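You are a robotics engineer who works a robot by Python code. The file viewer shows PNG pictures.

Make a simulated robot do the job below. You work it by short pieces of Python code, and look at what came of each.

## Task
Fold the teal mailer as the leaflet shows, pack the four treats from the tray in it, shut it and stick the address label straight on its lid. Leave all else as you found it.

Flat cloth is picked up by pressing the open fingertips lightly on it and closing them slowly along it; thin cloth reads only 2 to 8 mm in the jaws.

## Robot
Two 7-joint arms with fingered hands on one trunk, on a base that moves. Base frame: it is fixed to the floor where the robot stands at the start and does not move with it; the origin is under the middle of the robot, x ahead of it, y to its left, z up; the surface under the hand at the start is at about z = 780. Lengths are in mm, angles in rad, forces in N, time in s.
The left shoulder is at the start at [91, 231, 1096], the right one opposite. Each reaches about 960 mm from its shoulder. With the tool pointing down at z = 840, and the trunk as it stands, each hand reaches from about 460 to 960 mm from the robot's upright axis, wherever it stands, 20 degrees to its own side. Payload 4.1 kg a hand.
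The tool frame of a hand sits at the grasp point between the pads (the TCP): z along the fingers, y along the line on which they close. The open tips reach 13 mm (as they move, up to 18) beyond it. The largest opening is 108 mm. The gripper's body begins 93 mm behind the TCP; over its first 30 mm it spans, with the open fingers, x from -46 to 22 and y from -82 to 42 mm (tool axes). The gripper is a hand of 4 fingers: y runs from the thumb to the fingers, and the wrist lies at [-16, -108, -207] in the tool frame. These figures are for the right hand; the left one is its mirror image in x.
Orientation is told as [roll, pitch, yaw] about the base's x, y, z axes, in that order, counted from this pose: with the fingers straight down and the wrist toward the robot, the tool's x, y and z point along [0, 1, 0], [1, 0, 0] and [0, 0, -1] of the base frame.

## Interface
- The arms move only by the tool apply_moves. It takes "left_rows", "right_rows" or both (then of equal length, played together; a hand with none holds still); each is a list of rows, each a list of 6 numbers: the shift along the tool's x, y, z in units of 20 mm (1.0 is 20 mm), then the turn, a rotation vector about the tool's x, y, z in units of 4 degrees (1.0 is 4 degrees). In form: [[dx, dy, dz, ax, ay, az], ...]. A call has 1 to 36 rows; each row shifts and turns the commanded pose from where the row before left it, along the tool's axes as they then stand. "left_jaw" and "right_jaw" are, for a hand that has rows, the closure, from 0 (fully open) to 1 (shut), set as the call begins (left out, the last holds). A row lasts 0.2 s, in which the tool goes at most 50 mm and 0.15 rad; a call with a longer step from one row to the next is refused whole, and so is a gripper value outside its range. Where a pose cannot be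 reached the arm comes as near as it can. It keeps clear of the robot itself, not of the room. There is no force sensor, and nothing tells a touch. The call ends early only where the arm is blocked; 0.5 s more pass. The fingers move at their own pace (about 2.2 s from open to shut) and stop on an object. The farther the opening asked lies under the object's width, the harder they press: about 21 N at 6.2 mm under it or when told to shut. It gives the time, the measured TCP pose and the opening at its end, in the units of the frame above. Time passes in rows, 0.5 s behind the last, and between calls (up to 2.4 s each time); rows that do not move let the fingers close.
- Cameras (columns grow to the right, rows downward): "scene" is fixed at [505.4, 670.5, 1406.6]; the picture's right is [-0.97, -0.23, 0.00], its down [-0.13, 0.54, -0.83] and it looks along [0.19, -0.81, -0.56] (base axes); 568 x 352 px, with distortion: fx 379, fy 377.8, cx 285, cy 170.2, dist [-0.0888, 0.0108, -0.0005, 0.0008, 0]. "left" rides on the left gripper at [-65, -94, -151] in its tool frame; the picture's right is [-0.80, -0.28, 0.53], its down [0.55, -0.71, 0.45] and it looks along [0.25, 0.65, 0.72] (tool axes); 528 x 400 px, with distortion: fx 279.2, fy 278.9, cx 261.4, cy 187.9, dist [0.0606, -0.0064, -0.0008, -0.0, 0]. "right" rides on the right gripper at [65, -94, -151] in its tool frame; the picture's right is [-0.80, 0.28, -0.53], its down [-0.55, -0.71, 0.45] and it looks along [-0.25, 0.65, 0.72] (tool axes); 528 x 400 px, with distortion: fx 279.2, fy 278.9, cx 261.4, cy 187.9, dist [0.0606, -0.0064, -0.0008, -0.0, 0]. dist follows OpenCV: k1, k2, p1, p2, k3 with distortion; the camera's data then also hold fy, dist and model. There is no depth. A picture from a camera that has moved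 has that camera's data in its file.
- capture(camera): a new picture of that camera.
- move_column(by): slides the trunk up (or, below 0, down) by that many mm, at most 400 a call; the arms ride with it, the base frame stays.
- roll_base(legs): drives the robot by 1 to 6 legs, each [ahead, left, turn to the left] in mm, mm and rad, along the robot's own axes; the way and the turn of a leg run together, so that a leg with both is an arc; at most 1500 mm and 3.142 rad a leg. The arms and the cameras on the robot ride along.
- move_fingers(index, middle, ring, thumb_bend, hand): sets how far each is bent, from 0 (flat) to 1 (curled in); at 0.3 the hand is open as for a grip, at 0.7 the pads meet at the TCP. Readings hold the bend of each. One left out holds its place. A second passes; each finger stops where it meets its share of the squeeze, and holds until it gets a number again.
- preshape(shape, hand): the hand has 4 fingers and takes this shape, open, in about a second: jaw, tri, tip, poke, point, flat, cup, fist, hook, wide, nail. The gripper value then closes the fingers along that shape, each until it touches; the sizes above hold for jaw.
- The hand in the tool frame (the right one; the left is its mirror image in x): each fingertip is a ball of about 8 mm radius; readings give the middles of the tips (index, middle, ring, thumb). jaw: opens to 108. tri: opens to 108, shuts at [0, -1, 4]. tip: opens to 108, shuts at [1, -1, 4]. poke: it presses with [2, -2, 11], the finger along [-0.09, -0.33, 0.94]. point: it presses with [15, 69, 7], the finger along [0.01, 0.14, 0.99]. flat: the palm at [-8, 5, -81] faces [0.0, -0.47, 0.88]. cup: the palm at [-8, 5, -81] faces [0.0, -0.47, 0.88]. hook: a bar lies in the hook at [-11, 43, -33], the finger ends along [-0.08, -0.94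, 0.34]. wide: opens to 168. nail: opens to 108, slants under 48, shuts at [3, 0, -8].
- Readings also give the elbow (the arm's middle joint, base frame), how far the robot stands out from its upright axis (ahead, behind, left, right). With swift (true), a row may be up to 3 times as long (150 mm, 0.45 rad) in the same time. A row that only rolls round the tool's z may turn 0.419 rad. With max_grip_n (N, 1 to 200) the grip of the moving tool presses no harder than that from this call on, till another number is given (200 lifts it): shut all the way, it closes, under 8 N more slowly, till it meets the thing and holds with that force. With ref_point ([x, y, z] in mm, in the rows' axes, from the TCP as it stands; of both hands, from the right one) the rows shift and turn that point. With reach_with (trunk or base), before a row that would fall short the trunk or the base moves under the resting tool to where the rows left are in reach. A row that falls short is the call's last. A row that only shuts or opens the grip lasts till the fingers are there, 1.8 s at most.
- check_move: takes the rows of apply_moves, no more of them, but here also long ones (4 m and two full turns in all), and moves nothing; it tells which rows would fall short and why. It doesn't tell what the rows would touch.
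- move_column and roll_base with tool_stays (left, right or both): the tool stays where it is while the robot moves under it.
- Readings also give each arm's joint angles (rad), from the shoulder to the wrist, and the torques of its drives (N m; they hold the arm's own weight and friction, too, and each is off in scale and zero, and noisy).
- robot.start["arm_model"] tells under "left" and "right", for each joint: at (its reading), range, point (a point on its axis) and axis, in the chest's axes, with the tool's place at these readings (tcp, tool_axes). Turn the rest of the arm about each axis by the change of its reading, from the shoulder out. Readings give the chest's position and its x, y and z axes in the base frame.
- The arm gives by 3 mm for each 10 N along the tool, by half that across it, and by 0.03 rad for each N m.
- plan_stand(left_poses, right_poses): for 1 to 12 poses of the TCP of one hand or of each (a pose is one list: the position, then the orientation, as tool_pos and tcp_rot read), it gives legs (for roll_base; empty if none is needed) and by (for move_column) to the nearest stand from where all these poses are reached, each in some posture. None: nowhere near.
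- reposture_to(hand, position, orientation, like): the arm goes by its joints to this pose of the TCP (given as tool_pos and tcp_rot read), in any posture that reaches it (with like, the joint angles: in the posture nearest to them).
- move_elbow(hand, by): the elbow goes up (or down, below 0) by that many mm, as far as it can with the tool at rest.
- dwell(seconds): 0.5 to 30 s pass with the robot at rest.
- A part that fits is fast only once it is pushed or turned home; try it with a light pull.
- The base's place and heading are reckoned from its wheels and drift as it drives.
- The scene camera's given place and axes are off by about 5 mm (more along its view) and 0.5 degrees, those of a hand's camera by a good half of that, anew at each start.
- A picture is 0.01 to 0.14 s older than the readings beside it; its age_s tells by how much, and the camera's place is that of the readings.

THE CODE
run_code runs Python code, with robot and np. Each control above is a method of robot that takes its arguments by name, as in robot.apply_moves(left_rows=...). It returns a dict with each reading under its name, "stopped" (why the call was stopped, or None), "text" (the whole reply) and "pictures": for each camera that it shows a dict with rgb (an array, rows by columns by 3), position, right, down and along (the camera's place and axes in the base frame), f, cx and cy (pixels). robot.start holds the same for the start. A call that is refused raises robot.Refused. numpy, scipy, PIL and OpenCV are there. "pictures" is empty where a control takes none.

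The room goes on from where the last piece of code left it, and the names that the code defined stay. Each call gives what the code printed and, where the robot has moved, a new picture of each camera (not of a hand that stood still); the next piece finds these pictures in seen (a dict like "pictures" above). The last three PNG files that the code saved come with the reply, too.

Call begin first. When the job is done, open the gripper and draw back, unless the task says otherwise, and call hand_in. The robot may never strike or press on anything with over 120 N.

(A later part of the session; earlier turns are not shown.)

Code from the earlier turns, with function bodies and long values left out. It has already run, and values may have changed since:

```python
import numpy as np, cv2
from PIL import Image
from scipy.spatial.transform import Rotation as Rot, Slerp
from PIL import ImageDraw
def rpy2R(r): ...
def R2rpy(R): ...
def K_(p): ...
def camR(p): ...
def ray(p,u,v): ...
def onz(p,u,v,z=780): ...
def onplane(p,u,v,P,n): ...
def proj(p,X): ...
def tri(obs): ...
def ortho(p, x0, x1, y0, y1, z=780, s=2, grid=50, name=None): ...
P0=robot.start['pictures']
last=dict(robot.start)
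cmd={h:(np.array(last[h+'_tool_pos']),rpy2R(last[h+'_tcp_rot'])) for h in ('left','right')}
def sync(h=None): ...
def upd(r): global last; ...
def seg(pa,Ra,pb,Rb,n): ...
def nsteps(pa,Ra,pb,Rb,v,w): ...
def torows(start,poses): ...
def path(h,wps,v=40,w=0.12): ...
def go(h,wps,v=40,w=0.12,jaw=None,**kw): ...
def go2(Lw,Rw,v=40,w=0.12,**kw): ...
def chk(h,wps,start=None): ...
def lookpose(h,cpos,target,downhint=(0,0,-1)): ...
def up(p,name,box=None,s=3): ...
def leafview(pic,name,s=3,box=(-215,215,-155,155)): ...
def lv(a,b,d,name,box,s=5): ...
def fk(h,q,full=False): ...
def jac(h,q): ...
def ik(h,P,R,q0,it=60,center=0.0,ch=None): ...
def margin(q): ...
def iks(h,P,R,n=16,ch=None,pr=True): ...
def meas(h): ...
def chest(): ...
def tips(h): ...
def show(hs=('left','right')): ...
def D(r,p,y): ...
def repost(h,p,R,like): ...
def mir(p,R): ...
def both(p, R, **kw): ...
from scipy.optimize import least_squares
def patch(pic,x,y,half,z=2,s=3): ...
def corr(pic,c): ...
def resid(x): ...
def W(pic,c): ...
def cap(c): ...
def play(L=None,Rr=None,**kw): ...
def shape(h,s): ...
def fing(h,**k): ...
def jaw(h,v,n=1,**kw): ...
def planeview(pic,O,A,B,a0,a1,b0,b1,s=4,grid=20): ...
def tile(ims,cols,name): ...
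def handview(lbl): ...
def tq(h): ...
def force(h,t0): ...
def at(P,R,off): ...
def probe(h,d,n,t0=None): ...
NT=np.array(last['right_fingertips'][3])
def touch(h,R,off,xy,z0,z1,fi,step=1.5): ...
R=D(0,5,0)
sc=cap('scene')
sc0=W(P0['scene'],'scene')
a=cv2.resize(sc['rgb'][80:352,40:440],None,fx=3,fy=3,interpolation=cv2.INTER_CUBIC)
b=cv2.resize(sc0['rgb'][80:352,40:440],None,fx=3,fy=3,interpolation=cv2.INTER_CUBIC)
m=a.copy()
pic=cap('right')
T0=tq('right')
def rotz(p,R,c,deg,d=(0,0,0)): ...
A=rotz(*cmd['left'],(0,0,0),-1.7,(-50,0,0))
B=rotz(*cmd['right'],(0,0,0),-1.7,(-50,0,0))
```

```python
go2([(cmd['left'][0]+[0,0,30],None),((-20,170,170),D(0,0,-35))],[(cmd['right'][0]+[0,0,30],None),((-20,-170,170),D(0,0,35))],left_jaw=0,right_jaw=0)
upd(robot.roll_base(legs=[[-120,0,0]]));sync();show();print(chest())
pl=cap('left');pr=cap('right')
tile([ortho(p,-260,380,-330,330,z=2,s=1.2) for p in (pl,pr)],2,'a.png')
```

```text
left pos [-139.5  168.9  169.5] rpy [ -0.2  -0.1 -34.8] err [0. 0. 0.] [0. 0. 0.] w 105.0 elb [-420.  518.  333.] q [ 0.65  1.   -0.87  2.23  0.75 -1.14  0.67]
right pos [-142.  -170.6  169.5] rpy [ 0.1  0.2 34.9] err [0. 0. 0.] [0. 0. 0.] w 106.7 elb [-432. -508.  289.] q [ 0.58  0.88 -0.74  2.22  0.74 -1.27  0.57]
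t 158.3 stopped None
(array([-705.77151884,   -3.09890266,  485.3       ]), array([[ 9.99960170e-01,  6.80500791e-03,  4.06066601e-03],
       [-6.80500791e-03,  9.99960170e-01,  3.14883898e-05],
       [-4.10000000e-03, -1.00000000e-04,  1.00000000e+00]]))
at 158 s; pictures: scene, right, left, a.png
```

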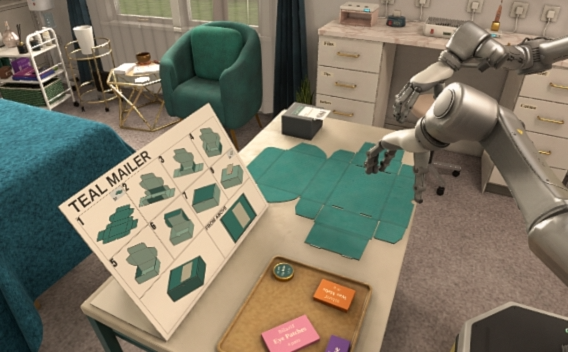

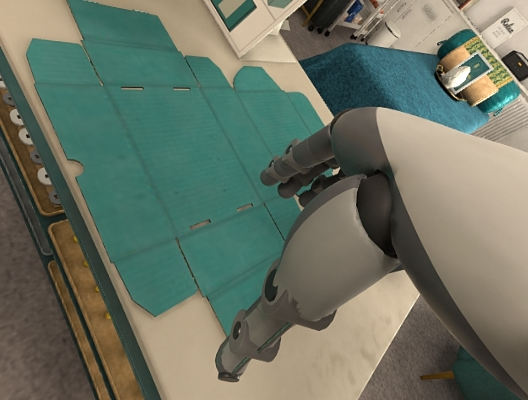

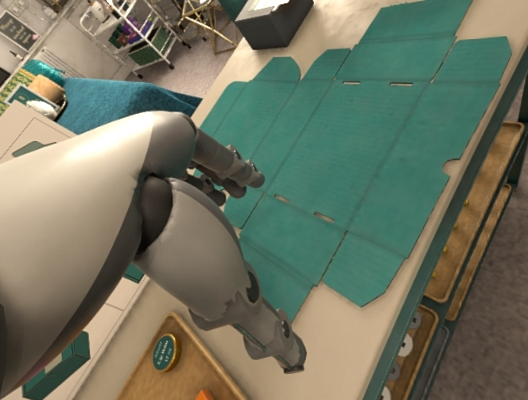

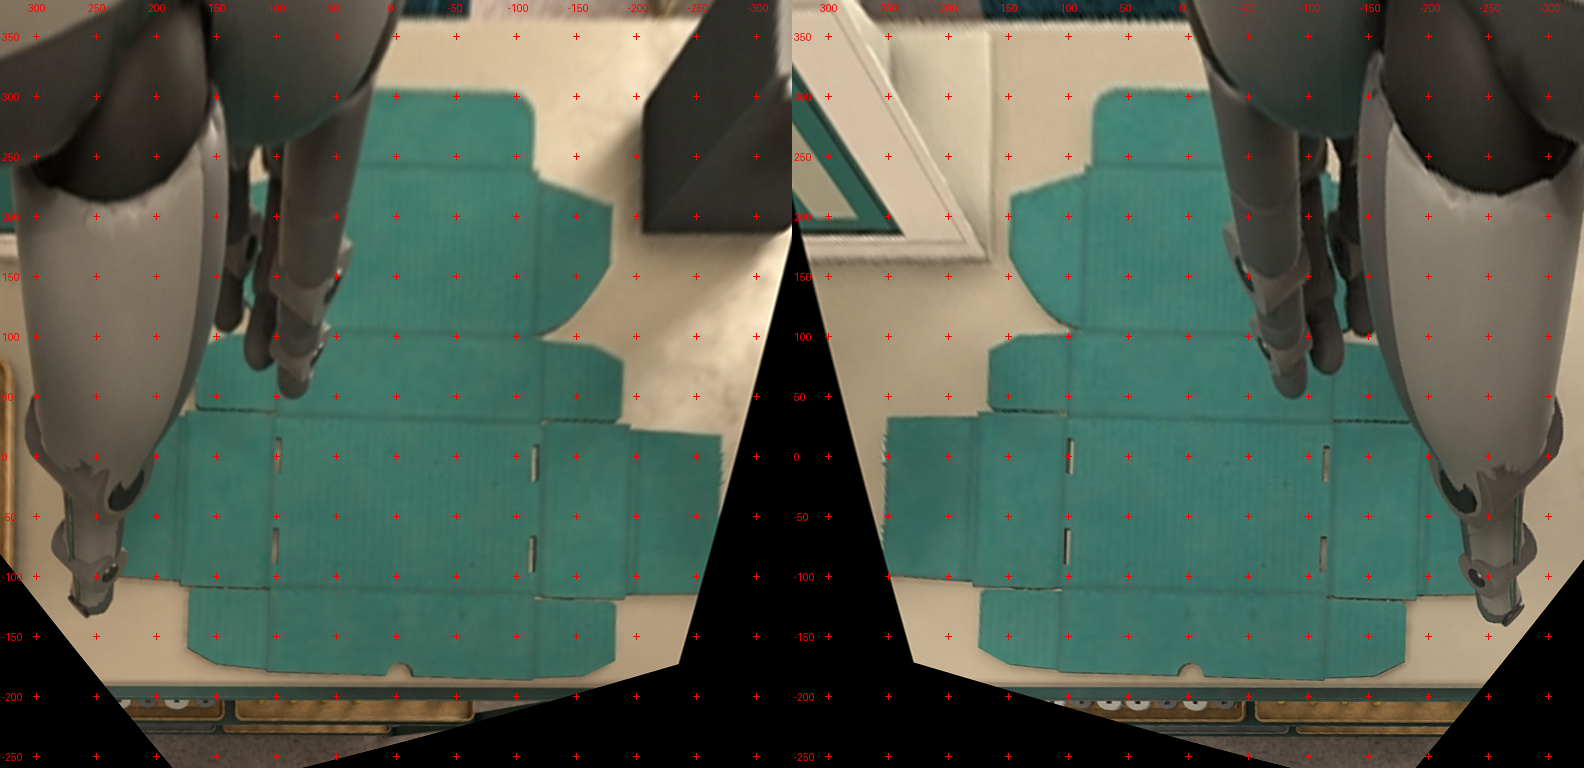

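```python
go2([((-25,100,80),D(0,0,-60)),((-25,100,28),None)],[((-25,-115,80),D(0,0,60)),((-25,-115,28),None)])
TL,TR=tq('left'),tq('right')
go2([((-25,100,13.5),None)],[((-25,-115,13.5),None)],v=4);print(force('left',TL),force('right',TR));show()
A=rotz(*cmd['left'],(-39,-8,0),1.7,(-35,0,0));B=rotz(*cmd['right'],(-39,-8,0),1.7,(-35,0,0))
go2([A,(A[0]+[-30,0,0],None)],[B,(B[0]+[-30,0,0],None)],v=5);show();print(force('left',TL),force('right',TR))
pl=cap('left');pr=cap('right')
tile([ortho(p,-280,100,-200,200,z=2,s=2) for p in (pl,pr)],2,'a.png')
```

```text
[-3.15317125  2.12309892  6.69621642] [-1.68041983 -1.47226789  3.4998552 ]
left pos [-25.3  99.1  15.1] rpy [  0.3  -0.4 -60. ] err [-0.3 -0.9  1.6] [-0.2 -0.5 -0. ] w 104.7 elb [-340.  401.  296.] q [ 0.83  0.65 -1.07  1.48  1.15 -0.78 -0.18]
right pos [ -26.9 -115.6   15.5] rpy [ 0.1  0.  59.9] err [-1.9 -0.6  2. ] [ 0.   0.  -0.1] w 106.7 elb [-357. -401.  272.] q [ 0.77  0.59 -0.93  1.46  1.12 -0.88 -0.26]
t 162.0 stopped None
left pos [-93.   99.3  15.7] rpy [ -0.2  -0.5 -58. ] err [ 0.2 -1.1  2.2] [-0.5 -0.1  0.3] w 105.1 elb [-384.  438.  274.] q [ 0.69  0.73 -1.06  1.74  0.93 -0.81  0.04]
right pos [ -87.6 -113.2   15.9] rpy [ 0.  -0.3 61.4] err [-0.8  1.3  2.4] [ 0.3 -0.1 -0.3] w 104.4 elb [-394. -435.  256.] q [ 0.65  0.67 -0.93  1.69  1.   -0.9  -0.15]
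t 165.9 stopped None
[ 3.90023937 -1.08084933  4.86109115] [4.23556662 1.02217548 1.45707983]
at 166 s; pictures: scene, right, left, a.png
```

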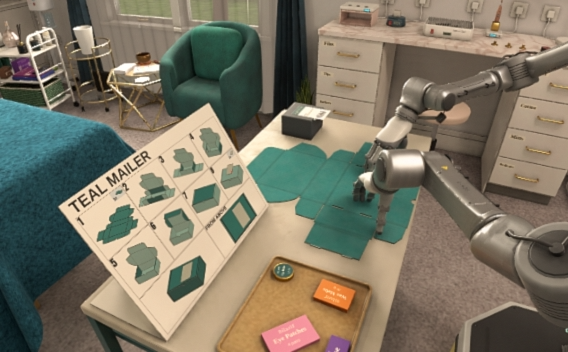

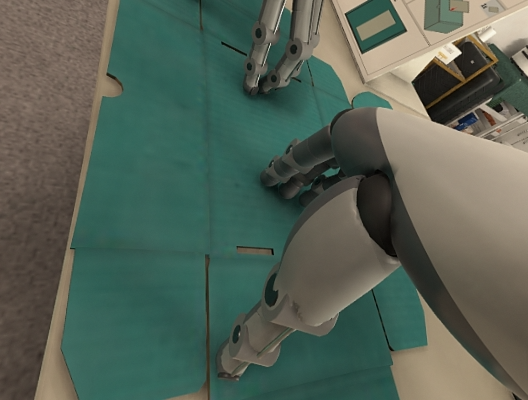

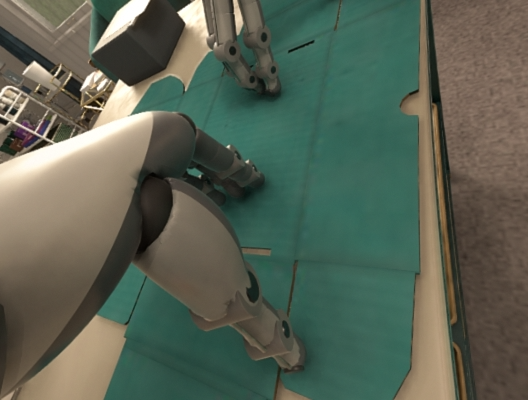

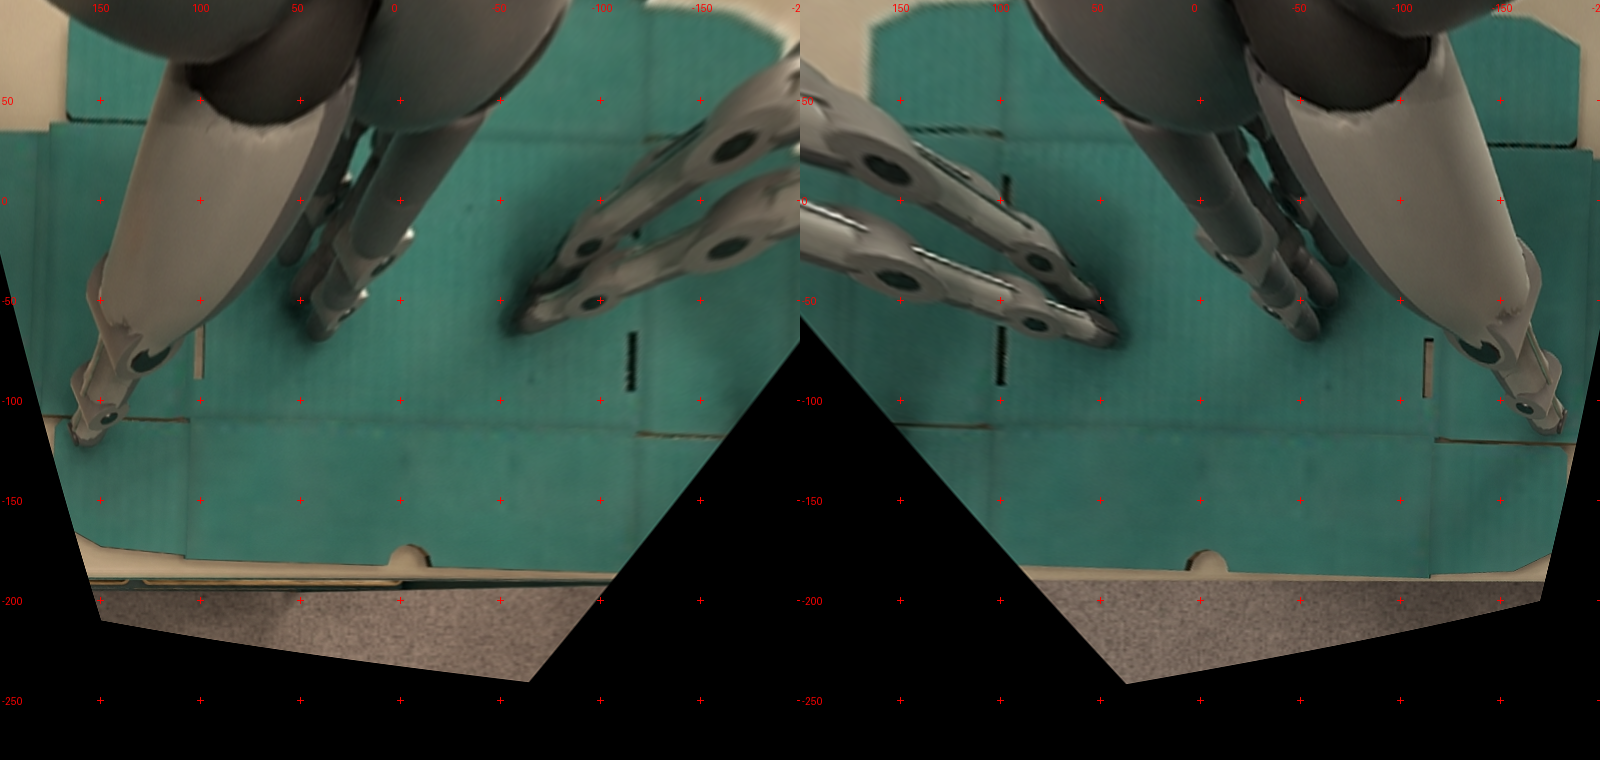

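```python
go2([(cmd['left'][0]+[0,0,40],None)],[(cmd['right'][0]+[0,0,40],None)])
upd(robot.dwell(seconds=0.5));print(last['left_fingertips'],last['right_fingertips'])
IL=np.array([-9.2,61,3.5]);IR=np.array([9,61,3.5])
Rp=D(0,10,0)
go2([at((55,205,60),Rp,IL),at((55,205,20),Rp,IL)],[at((42,-220,60),Rp,IR),at((42,-220,20),Rp,IR)])
TL,TR=tq('left'),tq('right')
go2([at((55,205,7.5),Rp,IL)],[at((42,-220,7.5),Rp,IR)],v=4);print(force('left',TL),force('right',TR));show()
print(tips('left'),tips('right'))
```

```text
[[-8.8, 59.0, 4.3], [10.1, 61.6, 4.6], [28.3, 61.8, 0.8], [6.4, -61.0, 1.6]] [[8.8, 60.8, 4.6], [-10.2, 60.9, 4.3], [-28.4, 62.3, -0.1], [-6.9, -61.5, 1.5]]
[-3.35899587  2.85246926  6.99969986] [-0.7250632  -0.19388961  1.95951901]
left pos [ -4.2 214.1  22.6] rpy [0.2 9.7 0.2] err [ 0.2 -0.1  1.1] [ 0.2 -0.3  0.1] w 104.4 elb [-369.  414.  265.] q [ 0.71  0.64 -0.91  1.48  0.58 -1.18  0.91]
right pos [ -18.8 -227.6   23.7] rpy [0.3 9.7 0.4] err [-1.4  1.4  2.2] [ 0.3 -0.3  0.4] w 104.3 elb [-392. -412.  244.] q [ 0.64  0.59 -0.78  1.52  0.52 -1.24  0.81]
t 171.3 stopped None
[[ 53.23961327 205.52866478   8.40299151]
 [ 55.70811487 224.43720416   7.74447923]
 [ 56.50209482 242.62432238  11.52843572]
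 [-64.63148472 220.36419721  31.30803978]] [[  40.2692269  -218.37189979    8.98260562]
 [  40.53528649 -237.37176537    9.1678621 ]
 [  42.76759144 -255.57835784   13.17994455]
 [ -79.66727359 -234.92715772   32.53147576]]
at 171 s; pictures: scene, right, left
```

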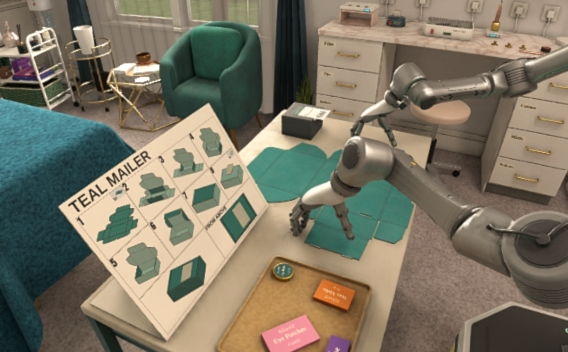

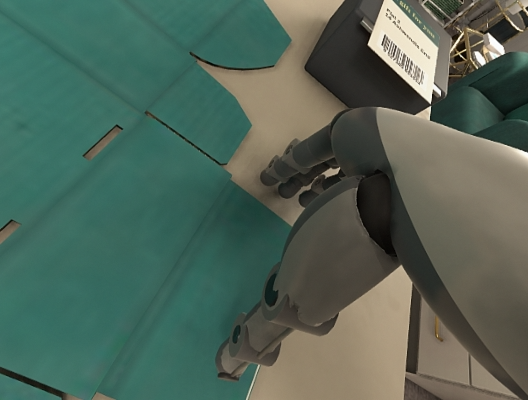

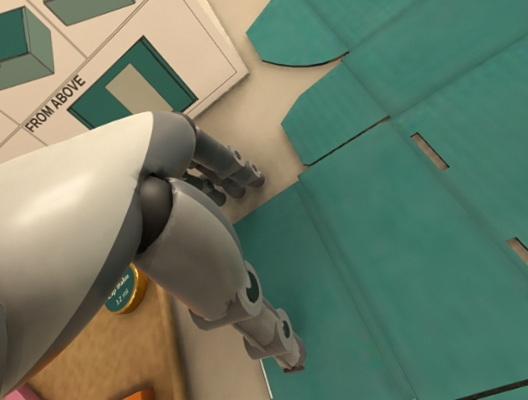

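```python
go2([at((30,205,8.3),Rp,IL),at((-36,205,8.3),Rp,IL)],[at((25,-220,7.8),Rp,IR),at((-36,-220,7.8),Rp,IR)],v=5);print(force('left',TL),force('right',TR));show()
go2([at((-28,205,40),Rp,IL),((-110,170,150),D(0,0,-35))],[at((-28,-220,40),Rp,IR),((-110,-170,150),D(0,0,35))])
pl=cap('left');pr=cap('right')
tile([ortho(p,-280,300,-300,300,z=2,s=1.3) for p in (pl,pr)],2,'a.png')
```

```text
[4.13186275 0.85969074 2.54012864] [ 4.67300382 -0.31332308  4.11111666]
left pos [-96.2 214.3  23.7] rpy [0.  9.7 0.1] err [-0.8  0.1  1.4] [ 0.  -0.3  0.1] w 104.4 elb [-426.  455.  245.] q [ 0.54  0.74 -0.89  1.82  0.47 -1.3   1.03]
right pos [ -96.4 -227.3   26. ] rpy [0.2 9.4 0.2] err [-0.9  1.7  4.2] [ 0.2 -0.6  0.2] w 104.4 elb [-448. -446.  220.] q [ 0.48  0.66 -0.77  1.81  0.43 -1.34  0.9 ]
t 175.8 stopped None
at 178 s; pictures: scene, right, left, a.png
```

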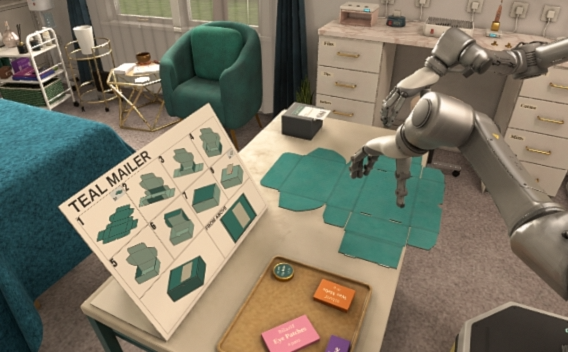

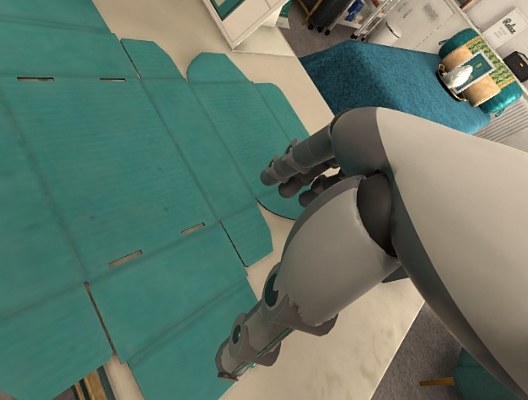

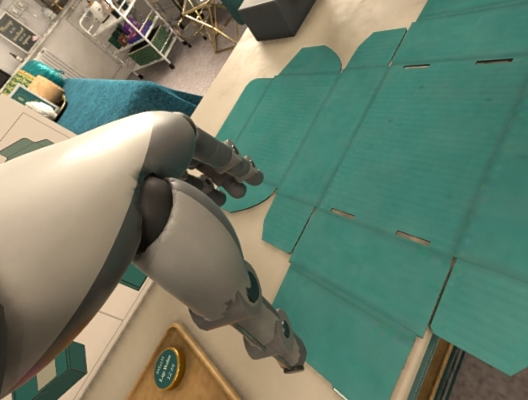

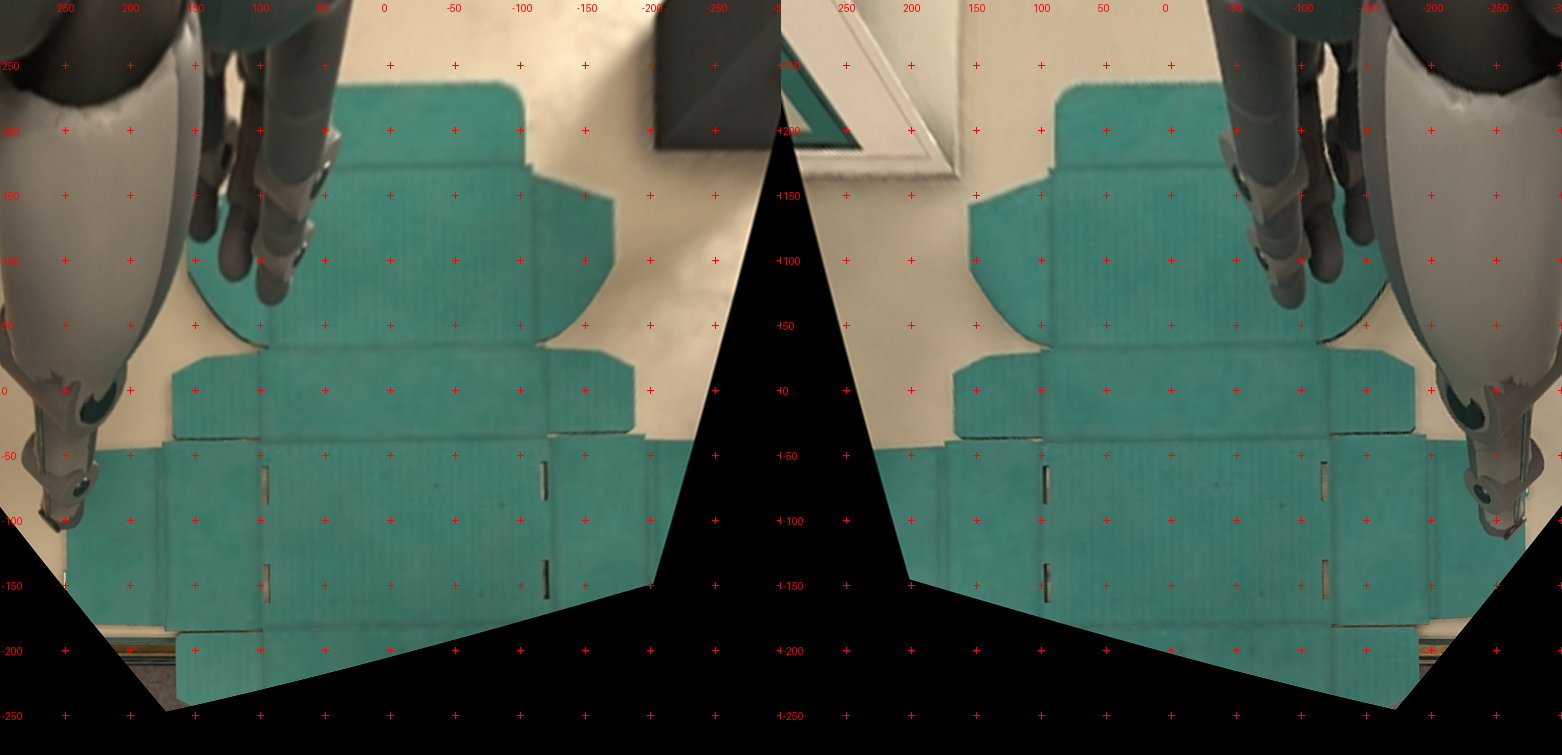

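```python
BX=dict(x=-109.,y=-12.,yaw=0.7,z=0.)
def BR(): return Rot.from_euler('z',BX['yaw'],degrees=True).as_matrix()
def Bp(p): return np.array([BX['x'],BX['y'],BX['z']])+BR()@np.array(p,float)
def BD(r,p,y): return BR()@D(r,p,y)
def toB(P): return (np.array(P)-[BX['x'],BX['y'],BX['z']])@BR()
ZH=2.0
ANG=dict(F=0,B=0,FL=0,FR=0,BL=0,BR=0,SL=0,SR=0,RL=0,RR=0,IL=0,IR=0,Lid=0,T=0,DL=0,DR=0)
def hinge(T,p,ax,deg):
    M=np.eye(4);M[:3,:3]=Rot.from_rotvec(np.radians(deg)*np.array(ax,float)).as_matrix();M[:3,3]=np.array(p,float)-M[:3,:3]@np.array(p,float);return T@M
def frames(A=None,bx=None):
    A={**ANG,**(A or {})};bx={**BX,**(bx or {})}
    T=np.eye(4);T[:3,:3]=Rot.from_euler('xyz',[bx.get('roll',0),bx.get('pitch',0),bx['yaw']],degrees=True).as_matrix();T[:3,3]=[bx['x'],bx['y'],bx['z']+ZH]
    F={'base':T}
    F['F']=hinge(T,(-71.5,0,0),(0,1,0),A['F']);F['B']=hinge(T,(71.5,0,0),(0,-1,0),A['B'])
    F['Lid']=hinge(F['B'],(143,0,0),(0,-1,0),A['Lid']);F['T']=hinge(F['Lid'],(281,0,0),(0,-1,0),A['T'])
    for s,k in ((1,'L'),(-1,'R')):
        F['F'+k]=hinge(F['F'],(0,110*s,0),(s,0,0),A['F'+k]);F['B'+k]=hinge(F['B'],(0,110*s,0),(s,0,0),A['B'+k])
        F['S'+k]=hinge(T,(0,113.5*s,0),(s,0,0),A['S'+k]);F['R'+k]=hinge(F['S'+k],(0,184.5*s,0),(s,0,0),A['R'+k]);F['I'+k]=hinge(F['R'+k],(0,190.5*s,0),(s,0,0),A['I'+k])
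        F['D'+k]=hinge(F['Lid'],(0,102.5*s,0),(s,0,0),A['D'+k])
    return F
POLY={'base':[(-71.5,-113.5),(-71.5,113.5),(71.5,113.5),(71.5,-113.5)],
'F':[(-71.5,-110),(-143,-110),(-143,-11),(-136,-9),(-132,0),(-136,9),(-143,11),(-143,110),(-71.5,110)],
'B':[(71.5,-110),(143,-110),(143,110),(71.5,110)],'Lid':[(143,-102.5),(281,-102.5),(281,102.5),(143,102.5)],
'T':[(281,-96),(326,-96),(340,-90),(346,-76),(346,76),(340,90),(326,96),(281,96)]}
for s,k in ((1,'L'),(-1,'R')):
    e=[(74.5,110),(74.5,177.5),(124,177.5),(137,153),(140,110)]
    POLY['B'+k]=[(a,b*s) for a,b in e];POLY['F'+k]=[(-a,b*s) for a,b in e]
    POLY['S'+k]=[(-71.5,113.5*s),(-71.5,184.5*s),(71.5,184.5*s),(71.5,113.5*s)]
    POLY['R'+k]=[(-68.5,184.5*s),(-68.5,190.5*s),(68.5,190.5*s),(68.5,184.5*s)]
    POLY['I'+k]=[(-68.5,190.5*s),(-65.5,261.5*s),(65.5,261.5*s),(68.5,190.5*s)]
    POLY['D'+k]=[(a,b*s) for a,b in [(144,102.5),(148,119),(160,134),(178,149),(205,164),(254,164),(275,102.5)]]
def pw(F,k,pts):
    P=np.atleast_2d(np.array(pts,float))
    if P.shape[1]==2: P=np.c_[P,np.zeros(len(P))]
    return P@F[k][:3,:3].T+F[k][:3,3]
def overlay(pic,A=None,bx=None,keys=None,s=2,box=None,gamma=0.75):
    F=frames(A,bx);im=Image.fromarray((255*(pic['rgb']/255.)**gamma).astype(np.uint8));im=im.resize((int(im.width*s),int(im.height*s)),Image.BICUBIC);d=ImageDraw.Draw(im)
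    for k in (POLY if keys is None else keys):
        P=pw(F,k,POLY[k]);P=np.vstack([P,P[:1]])
        for a,b in zip(P[:-1],P[1:]):
            uv=(proj(pic,a+np.linspace(0,1,8)[:,None]*(b-a))+0.5)*s
            for u,v in zip(uv[:-1],uv[1:]):
                if min(u.min(),v.min())>-2000 and max(u.max(),v.max())<4000: d.line([*u,*v],fill=(255,0,0) if k[0]!='I' else (255,255,0))
    return im.crop([int(a*s) for a in box]) if box else im
tile([overlay(pl,s=1.5),overlay(pr,s=1.5)],2,'a.png')
shape('right','nail');jaw('right',0.6);fing('right',index=1.0);upd(robot.dwell(seconds=1.5));NT=np.array(last['right_fingertips'][3]);print(last['right_fingertips'])
go('left',[(Bp((10,55,70)),BD(0,0,-85)),(Bp((10,55,28)),None)],jaw=0.3)
TL=tq('left');go('left',[(Bp((10,55,12)),None)],v=4);print(force('left',TL))
def fw(phi,r=60,y=-60,pit=None):
    a=np.radians(phi);P=np.array([-71.5-r*np.cos(a)-9.5*np.sin(a),y,ZH+r*np.sin(a)-9.5*np.cos(a)])
    pit=np.interp(phi,[0,60,90,130],[-35,-22,-12,-5]) if pit is None else pit
    return at(Bp(P),BD(0,pit,0),NT)
wp=[at(Bp((-170,-80,100)),BD(0,-25,5),NT),at(Bp((-175,-60,-16)),BD(0,-35,0),NT)]
print(chk('right',wp+[fw(-6),fw(30),fw(60),fw(90),fw(125)]))
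```

```text
[[4.1, -14.7, -51.1], [-9.2, -4.5, -51.1], [-26.7, -7.9, -58.8], [-1.2, -28.5, -9.3]]
[-0.64974258  1.53776314  8.1438009 ]
every row is in reach
right fingertips at the last pose, as now bent (base frame): [[383.0, -237.0, 892.0], [383.0, -252.0, 882.0], [376.0, -269.0, 889.0], [364.0, -241.0, 837.0]]
at 188 s; pictures: scene, right, left, a.png
```

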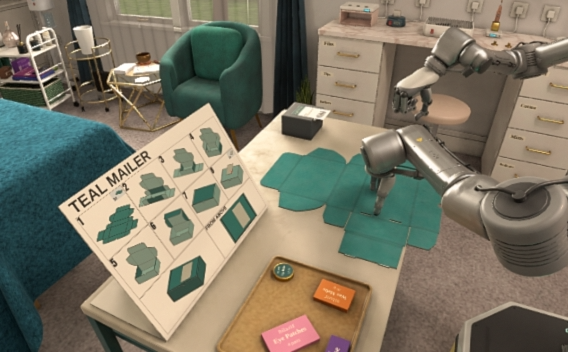

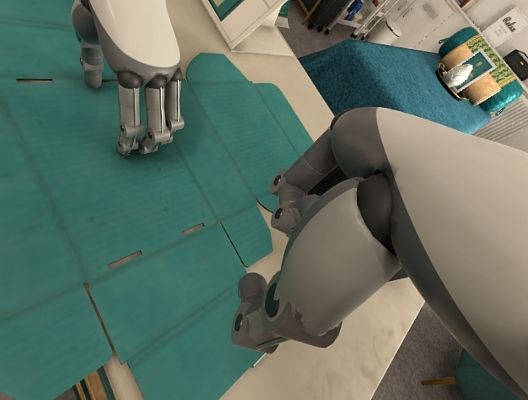

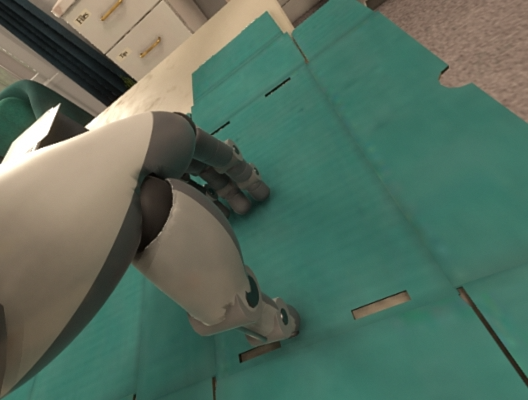

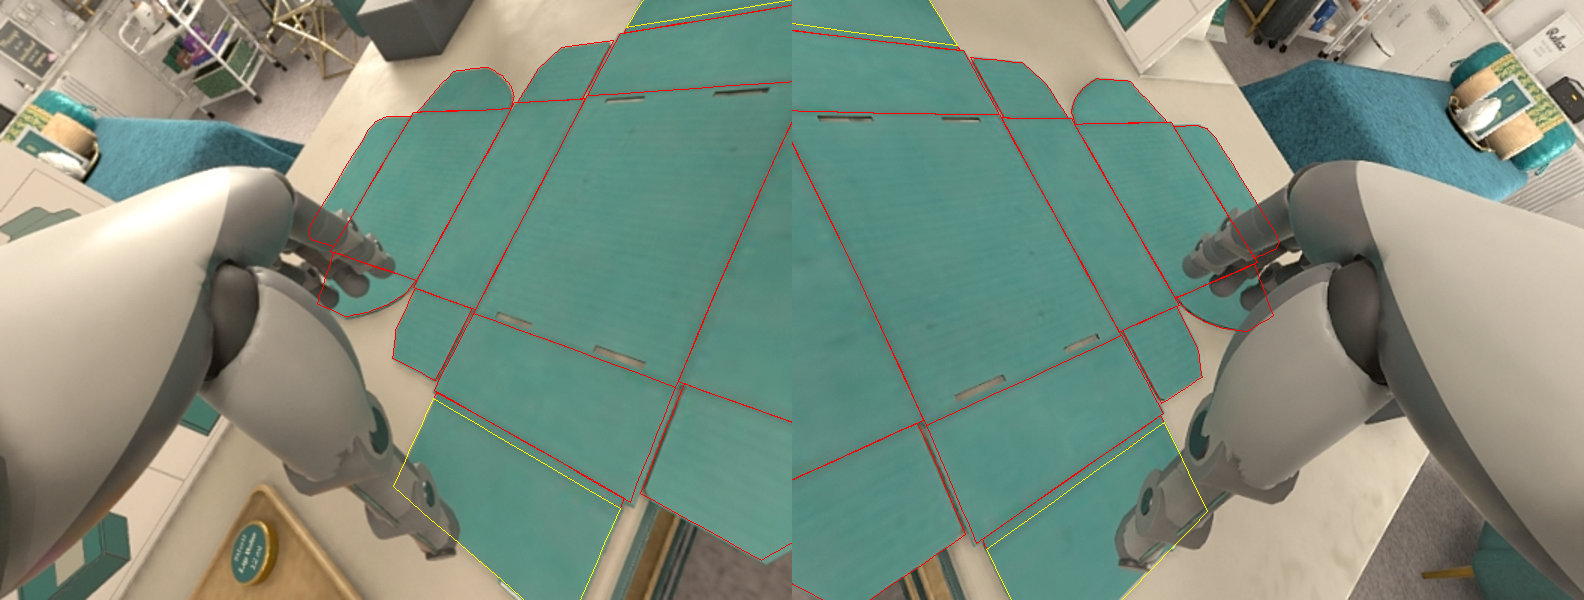

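```python
go('left',[(Bp((10,55,11)),None)])
go('right',wp);go('right',[fw(-6)],v=10);show(['right']);TR=tq('right')
for ph in (10,25,40):
    go('right',[fw(a) for a in np.arange(ph-10,ph+1,5)],v=8);print(ph,force('right',TR).round(1),force('left',TL).round(1),last['right_fingertips'][3])
pl=cap('left');pr=cap('right')
tile([overlay(p,dict(F=40),s=1.5,keys=['base','F','FL','FR']) for p in (pl,pr)],2,'a.png')
```

```text
right pos [-211.   -70.8   -4.8] rpy [  0.1 -35.1   0.7] err [-1.2  1.2  0.2] [ 0.  -0.1  0.1] w 44.0 elb [-633. -345.  118.] q [-0.02  0.34 -0.96  1.73 -1.1  -0.93  1.5 ]
t 192.3 stopped None
10 [ 1.5 -0.3 -1.9] [-2.3  1.5 12.8] [-2.3, -31.0, -8.2]
25 [ 0.1 -0.6 -2.8] [-4.   4.5 16. ] [-1.7, -31.0, -8.2]
40 [-4.5 -1.9 -4.2] [-1.7  2.3 16. ] [-2.0, -32.9, -8.2]
at 195 s; pictures: scene, right, left, a.png
```

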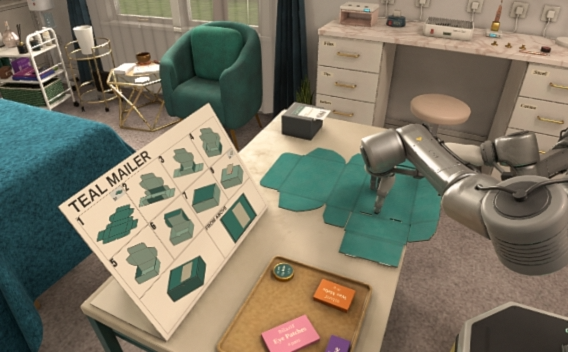

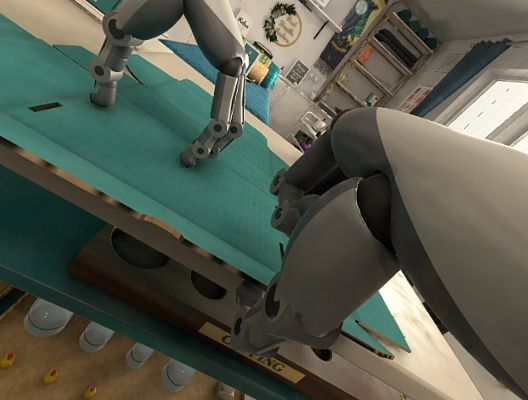

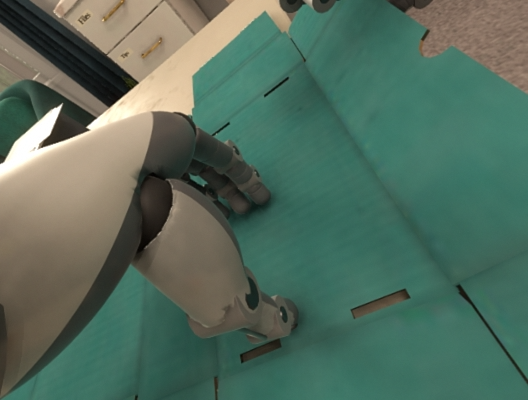

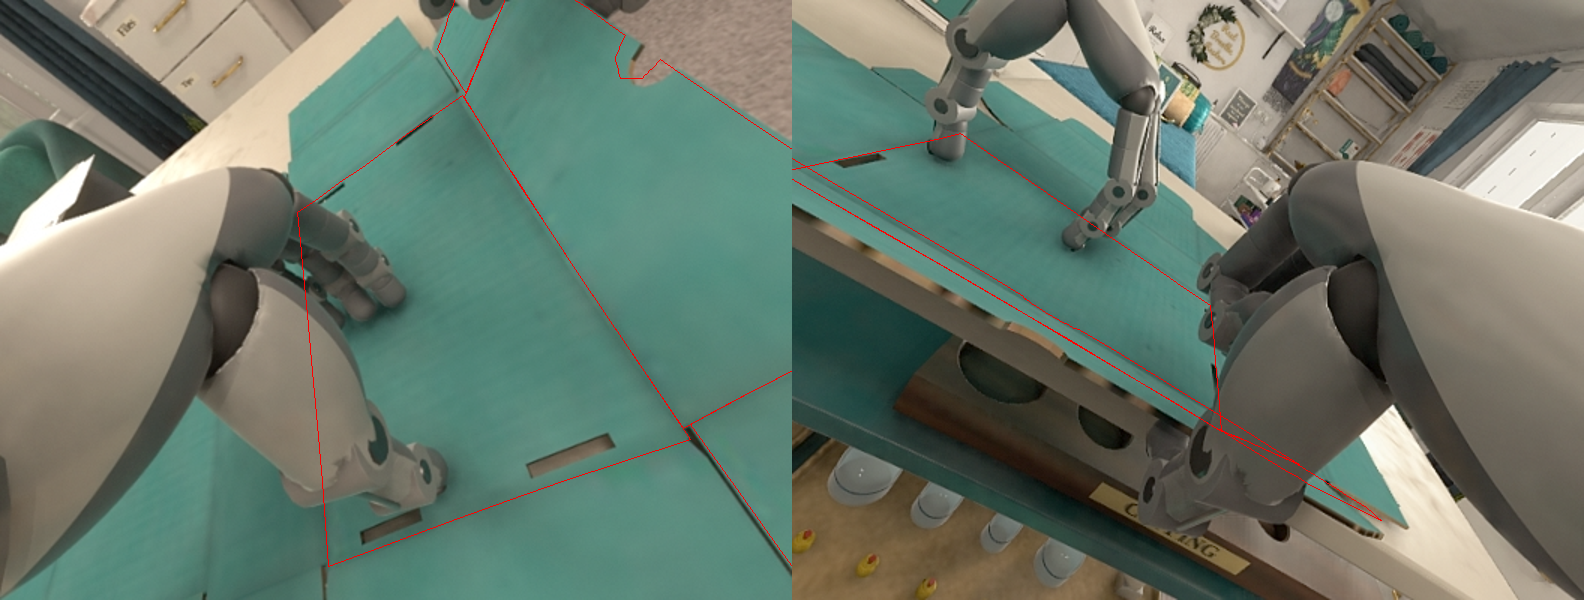

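```python
for ph in (60,80,100):
    go('right',[fw(a,r=59) for a in np.arange(ph-15,ph+1,5)],v=8);print(ph,force('right',TR).round(1),force('left',TL).round(1),last['right_fingertips'][3],toB(tips('right')[3]).round(1))
pl=cap('left');pr=cap('right')
tile([overlay(p,dict(F=95),s=1.5,keys=['base','F','FL','FR']) for p in (pl,pr)],2,'a.png')
```

```text
60 [-10.4  -4.4  -1.6] [-0.7  1.5 13.8] [-2.0, -32.9, -8.2] [-115.7  -61.4   45.6]
80 [-14.   -5.   -0.8] [ 3.1 -0.4 10.2] [-2.0, -32.9, -8.2] [-95.7 -62.2  57.2]
100 [-17.2  -5.3   0.7] [ 0.6  0.5 11.7] [-2.0, -32.9, -8.2] [-78.5 -59.3  62.5]
at 199 s; pictures: scene, right, a.png
```

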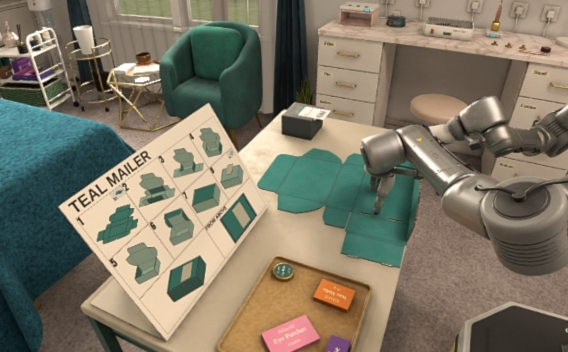

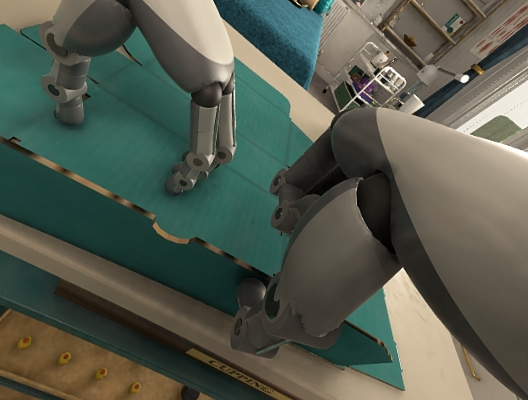

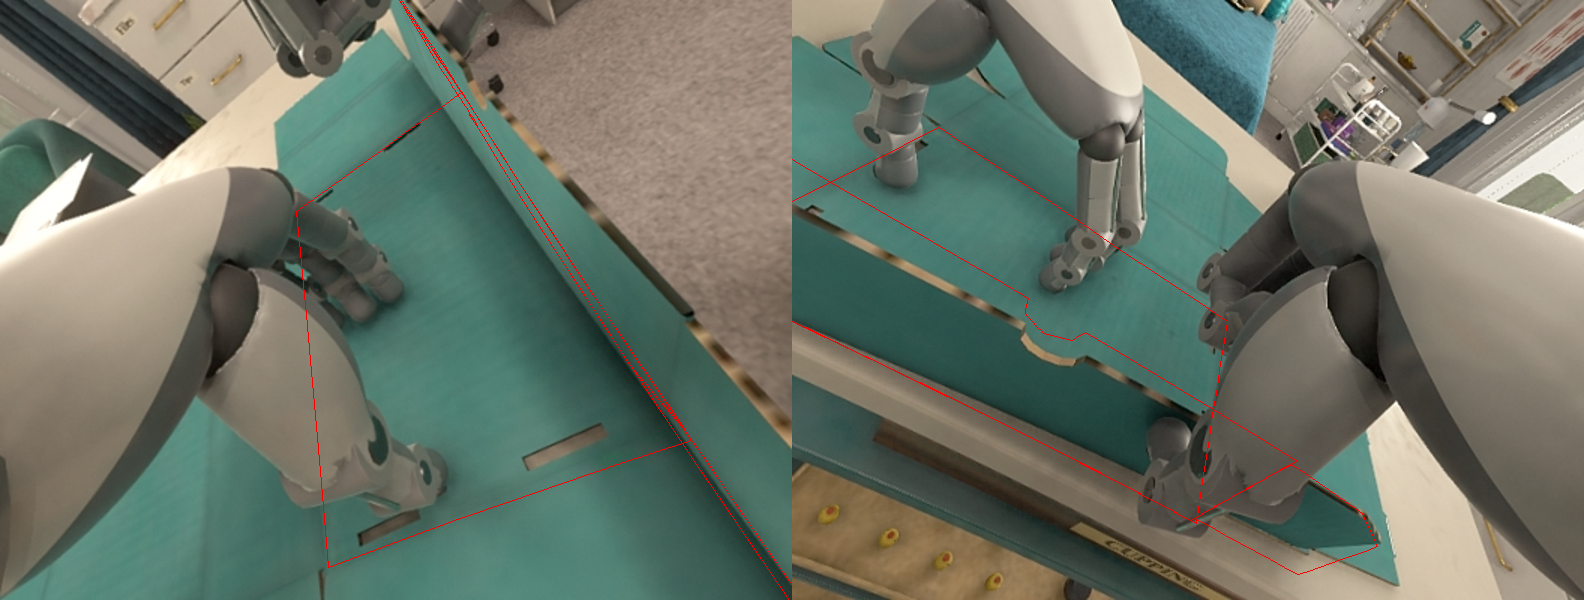

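```python
plh,prh=pl,pr
go('right',[fw(a,r=59,pit=-12) for a in (90,75,60,45,30)],v=10)
upd(robot.dwell(seconds=1))
pl=cap('left');pr=cap('right')
def zoom(pic,box=None,s=3,gamma=0.75,step=20):
    box=box or (0,0,pic['rgb'].shape[1],pic['rgb'].shape[0])
    im=Image.fromarray((255*(pic['rgb']/255.)**gamma).astype(np.uint8)).crop(box);im=im.resize((int(im.width*s),int(im.height*s)),Image.BICUBIC);d=ImageDraw.Draw(im)
    return im
tile([zoom(plh,(228,0,528,400),2.5),zoom(pl,(228,0,528,400),2.5)],2,'a.png')
```

```text
at 202 s; pictures: scene, right, a.png
```

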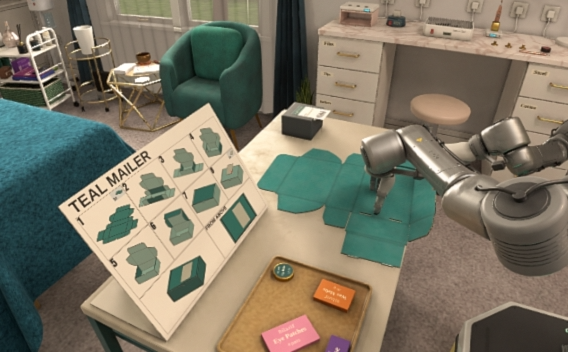

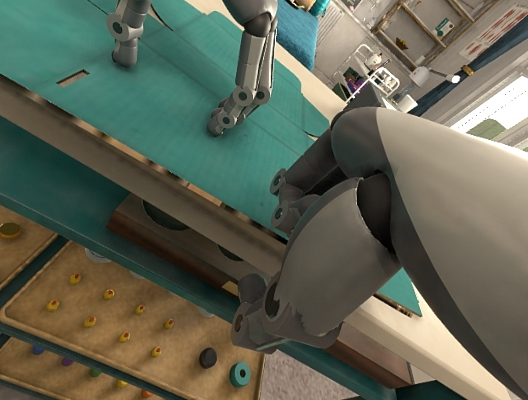

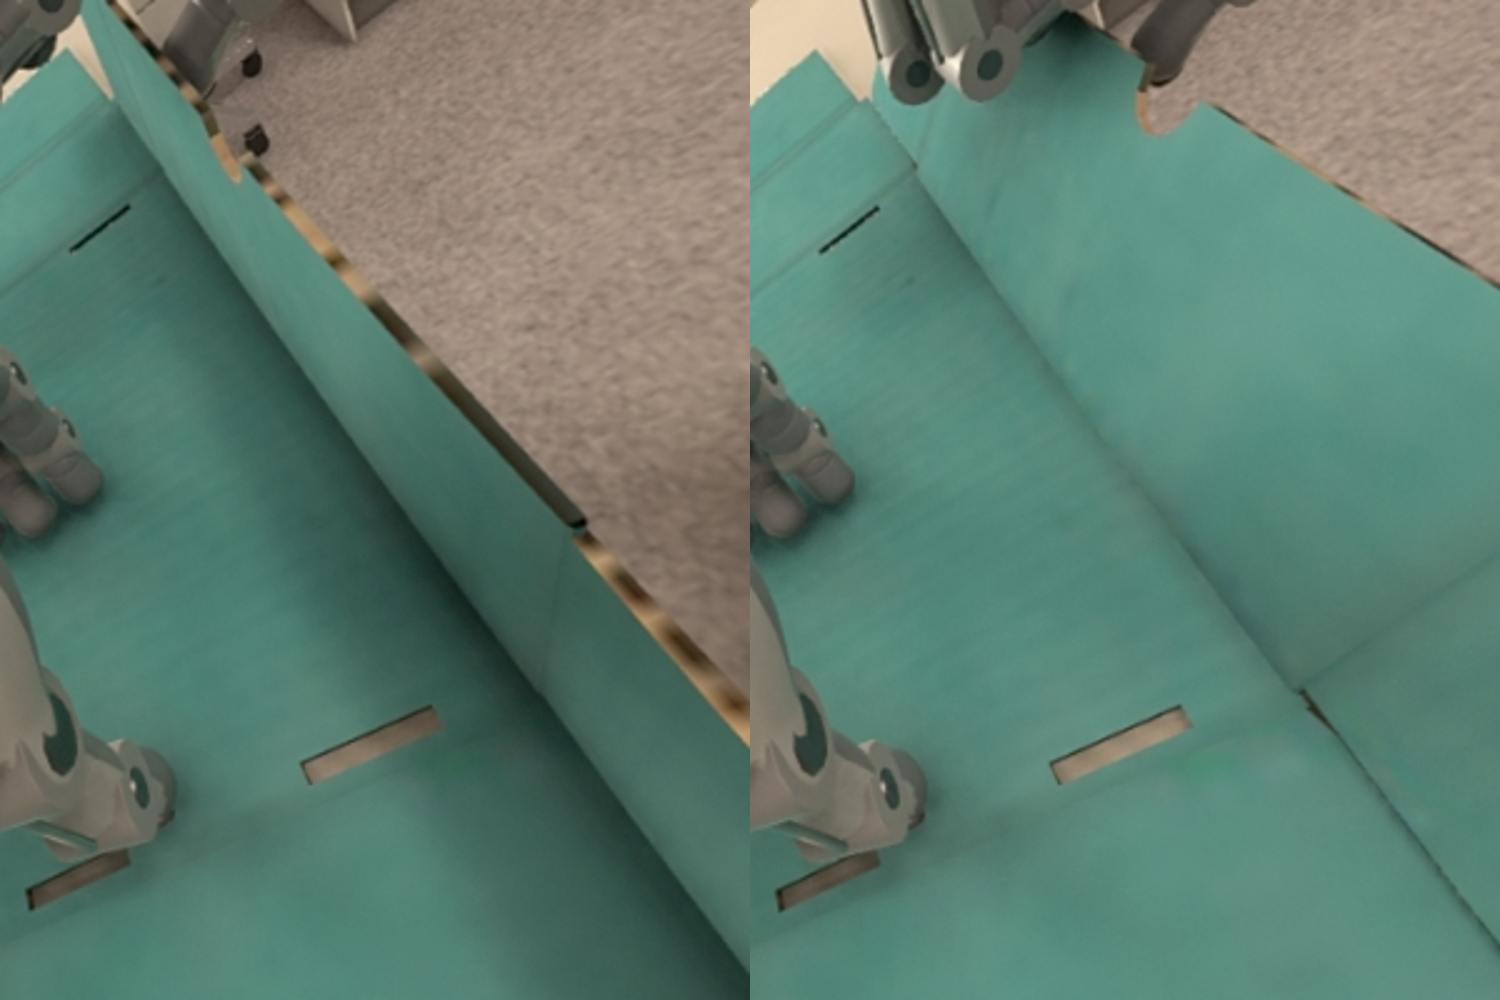

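```python
def zp(u,v,box,s): return (box[0]+u/s-0.5,box[1]+v/s-0.5)
def fit(obs,keys,commit=True):
    def un(x):
        A={k:v for k,v in zip(keys,x) if k in ANG};b={k:v for k,v in zip(keys,x) if k not in ANG};return A,b
    def f(x):
        F=frames(*un(x));return np.ravel([proj(p,pw(F,k,pt))[0]-uv for p,k,pt,uv in obs])
    x0=[ANG[k] if k in ANG else BX.get(k,0) for k in keys]
    s=least_squares(f,x0);A,b=un(s.x)
    print({k:round(float(v),1) for k,v in zip(keys,s.x)},'res',np.abs(s.fun).max().round(1))
    if commit: ANG.update(A);BX.update(b)
bx=(228,0,528,400)
ANG['F']=80
fit([(plh,'base',(-38,107.5,1),zp(371,745,bx,2.5)),(plh,'base',(-38,-107.5,1),zp(100,229,bx,2.5)),(plh,'F',(-143,110),zp(582,523,bx,2.5)),(plh,'F',(-143,11),zp(248,162,bx,2.5))],['x','y','yaw','F'])
fit([(pl,'F',(-143,11),zp(457,104,bx,2.5)),(pl,'F',(-143,-11),zp(397,63,bx,2.5))],['F'])
print(toB(tips('right')[3]))
tile([overlay(p,s=1.5) for p in (pl,pr)],2,'a.png')
```

```text
{'x': -101.7, 'y': -12.3, 'yaw': 3.7, 'F': 82.2} res 3.3
{'F': 44.4} res 2.4
[-141.08461499  -50.65220785   23.94730671]
at 202 s; pictures: a.png
```

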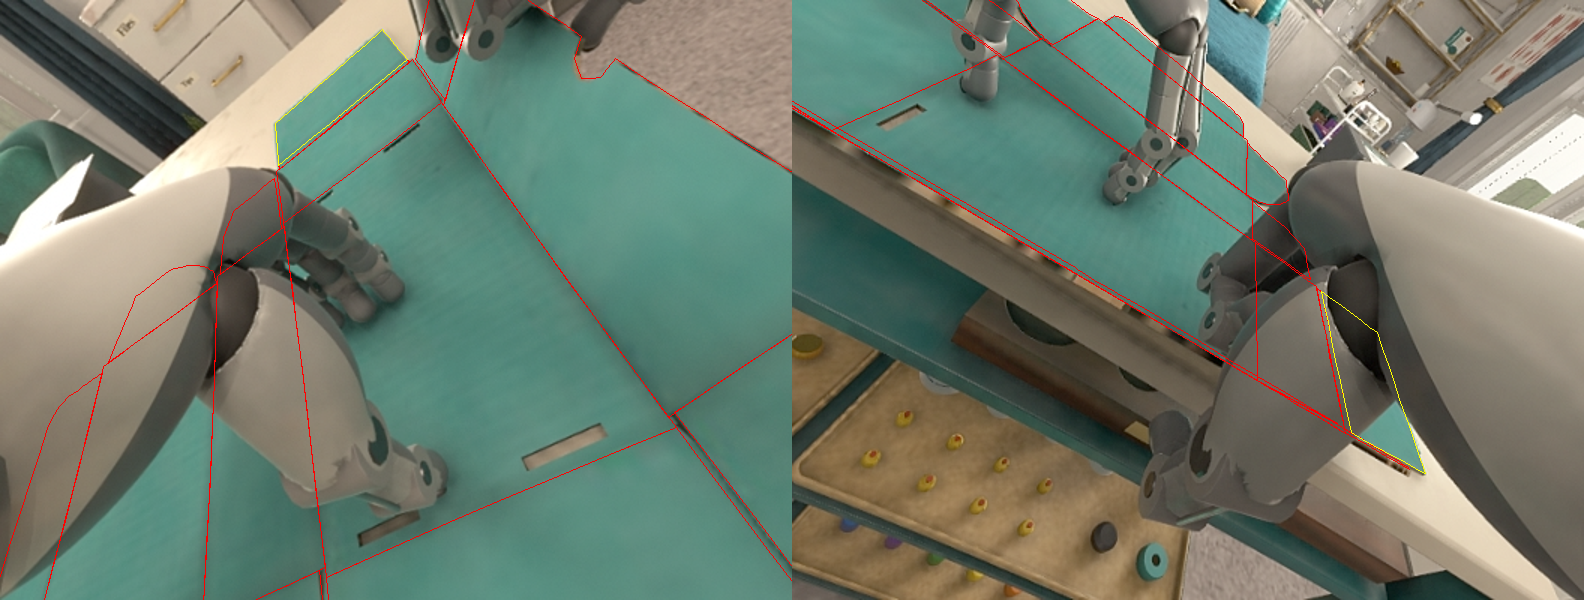

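```python
p,R=cmd['right'];go('right',[(p+[-10,0,8],R),(p+[-20,0,70],R)],v=10)
pl=cap('left');pr=cap('right')
tile([overlay(p,s=1.5,keys=['base','F','FL','FR']) for p in (pl,pr)],2,'a.png')
```

```text
at 204 s; pictures: scene, right, a.png
```

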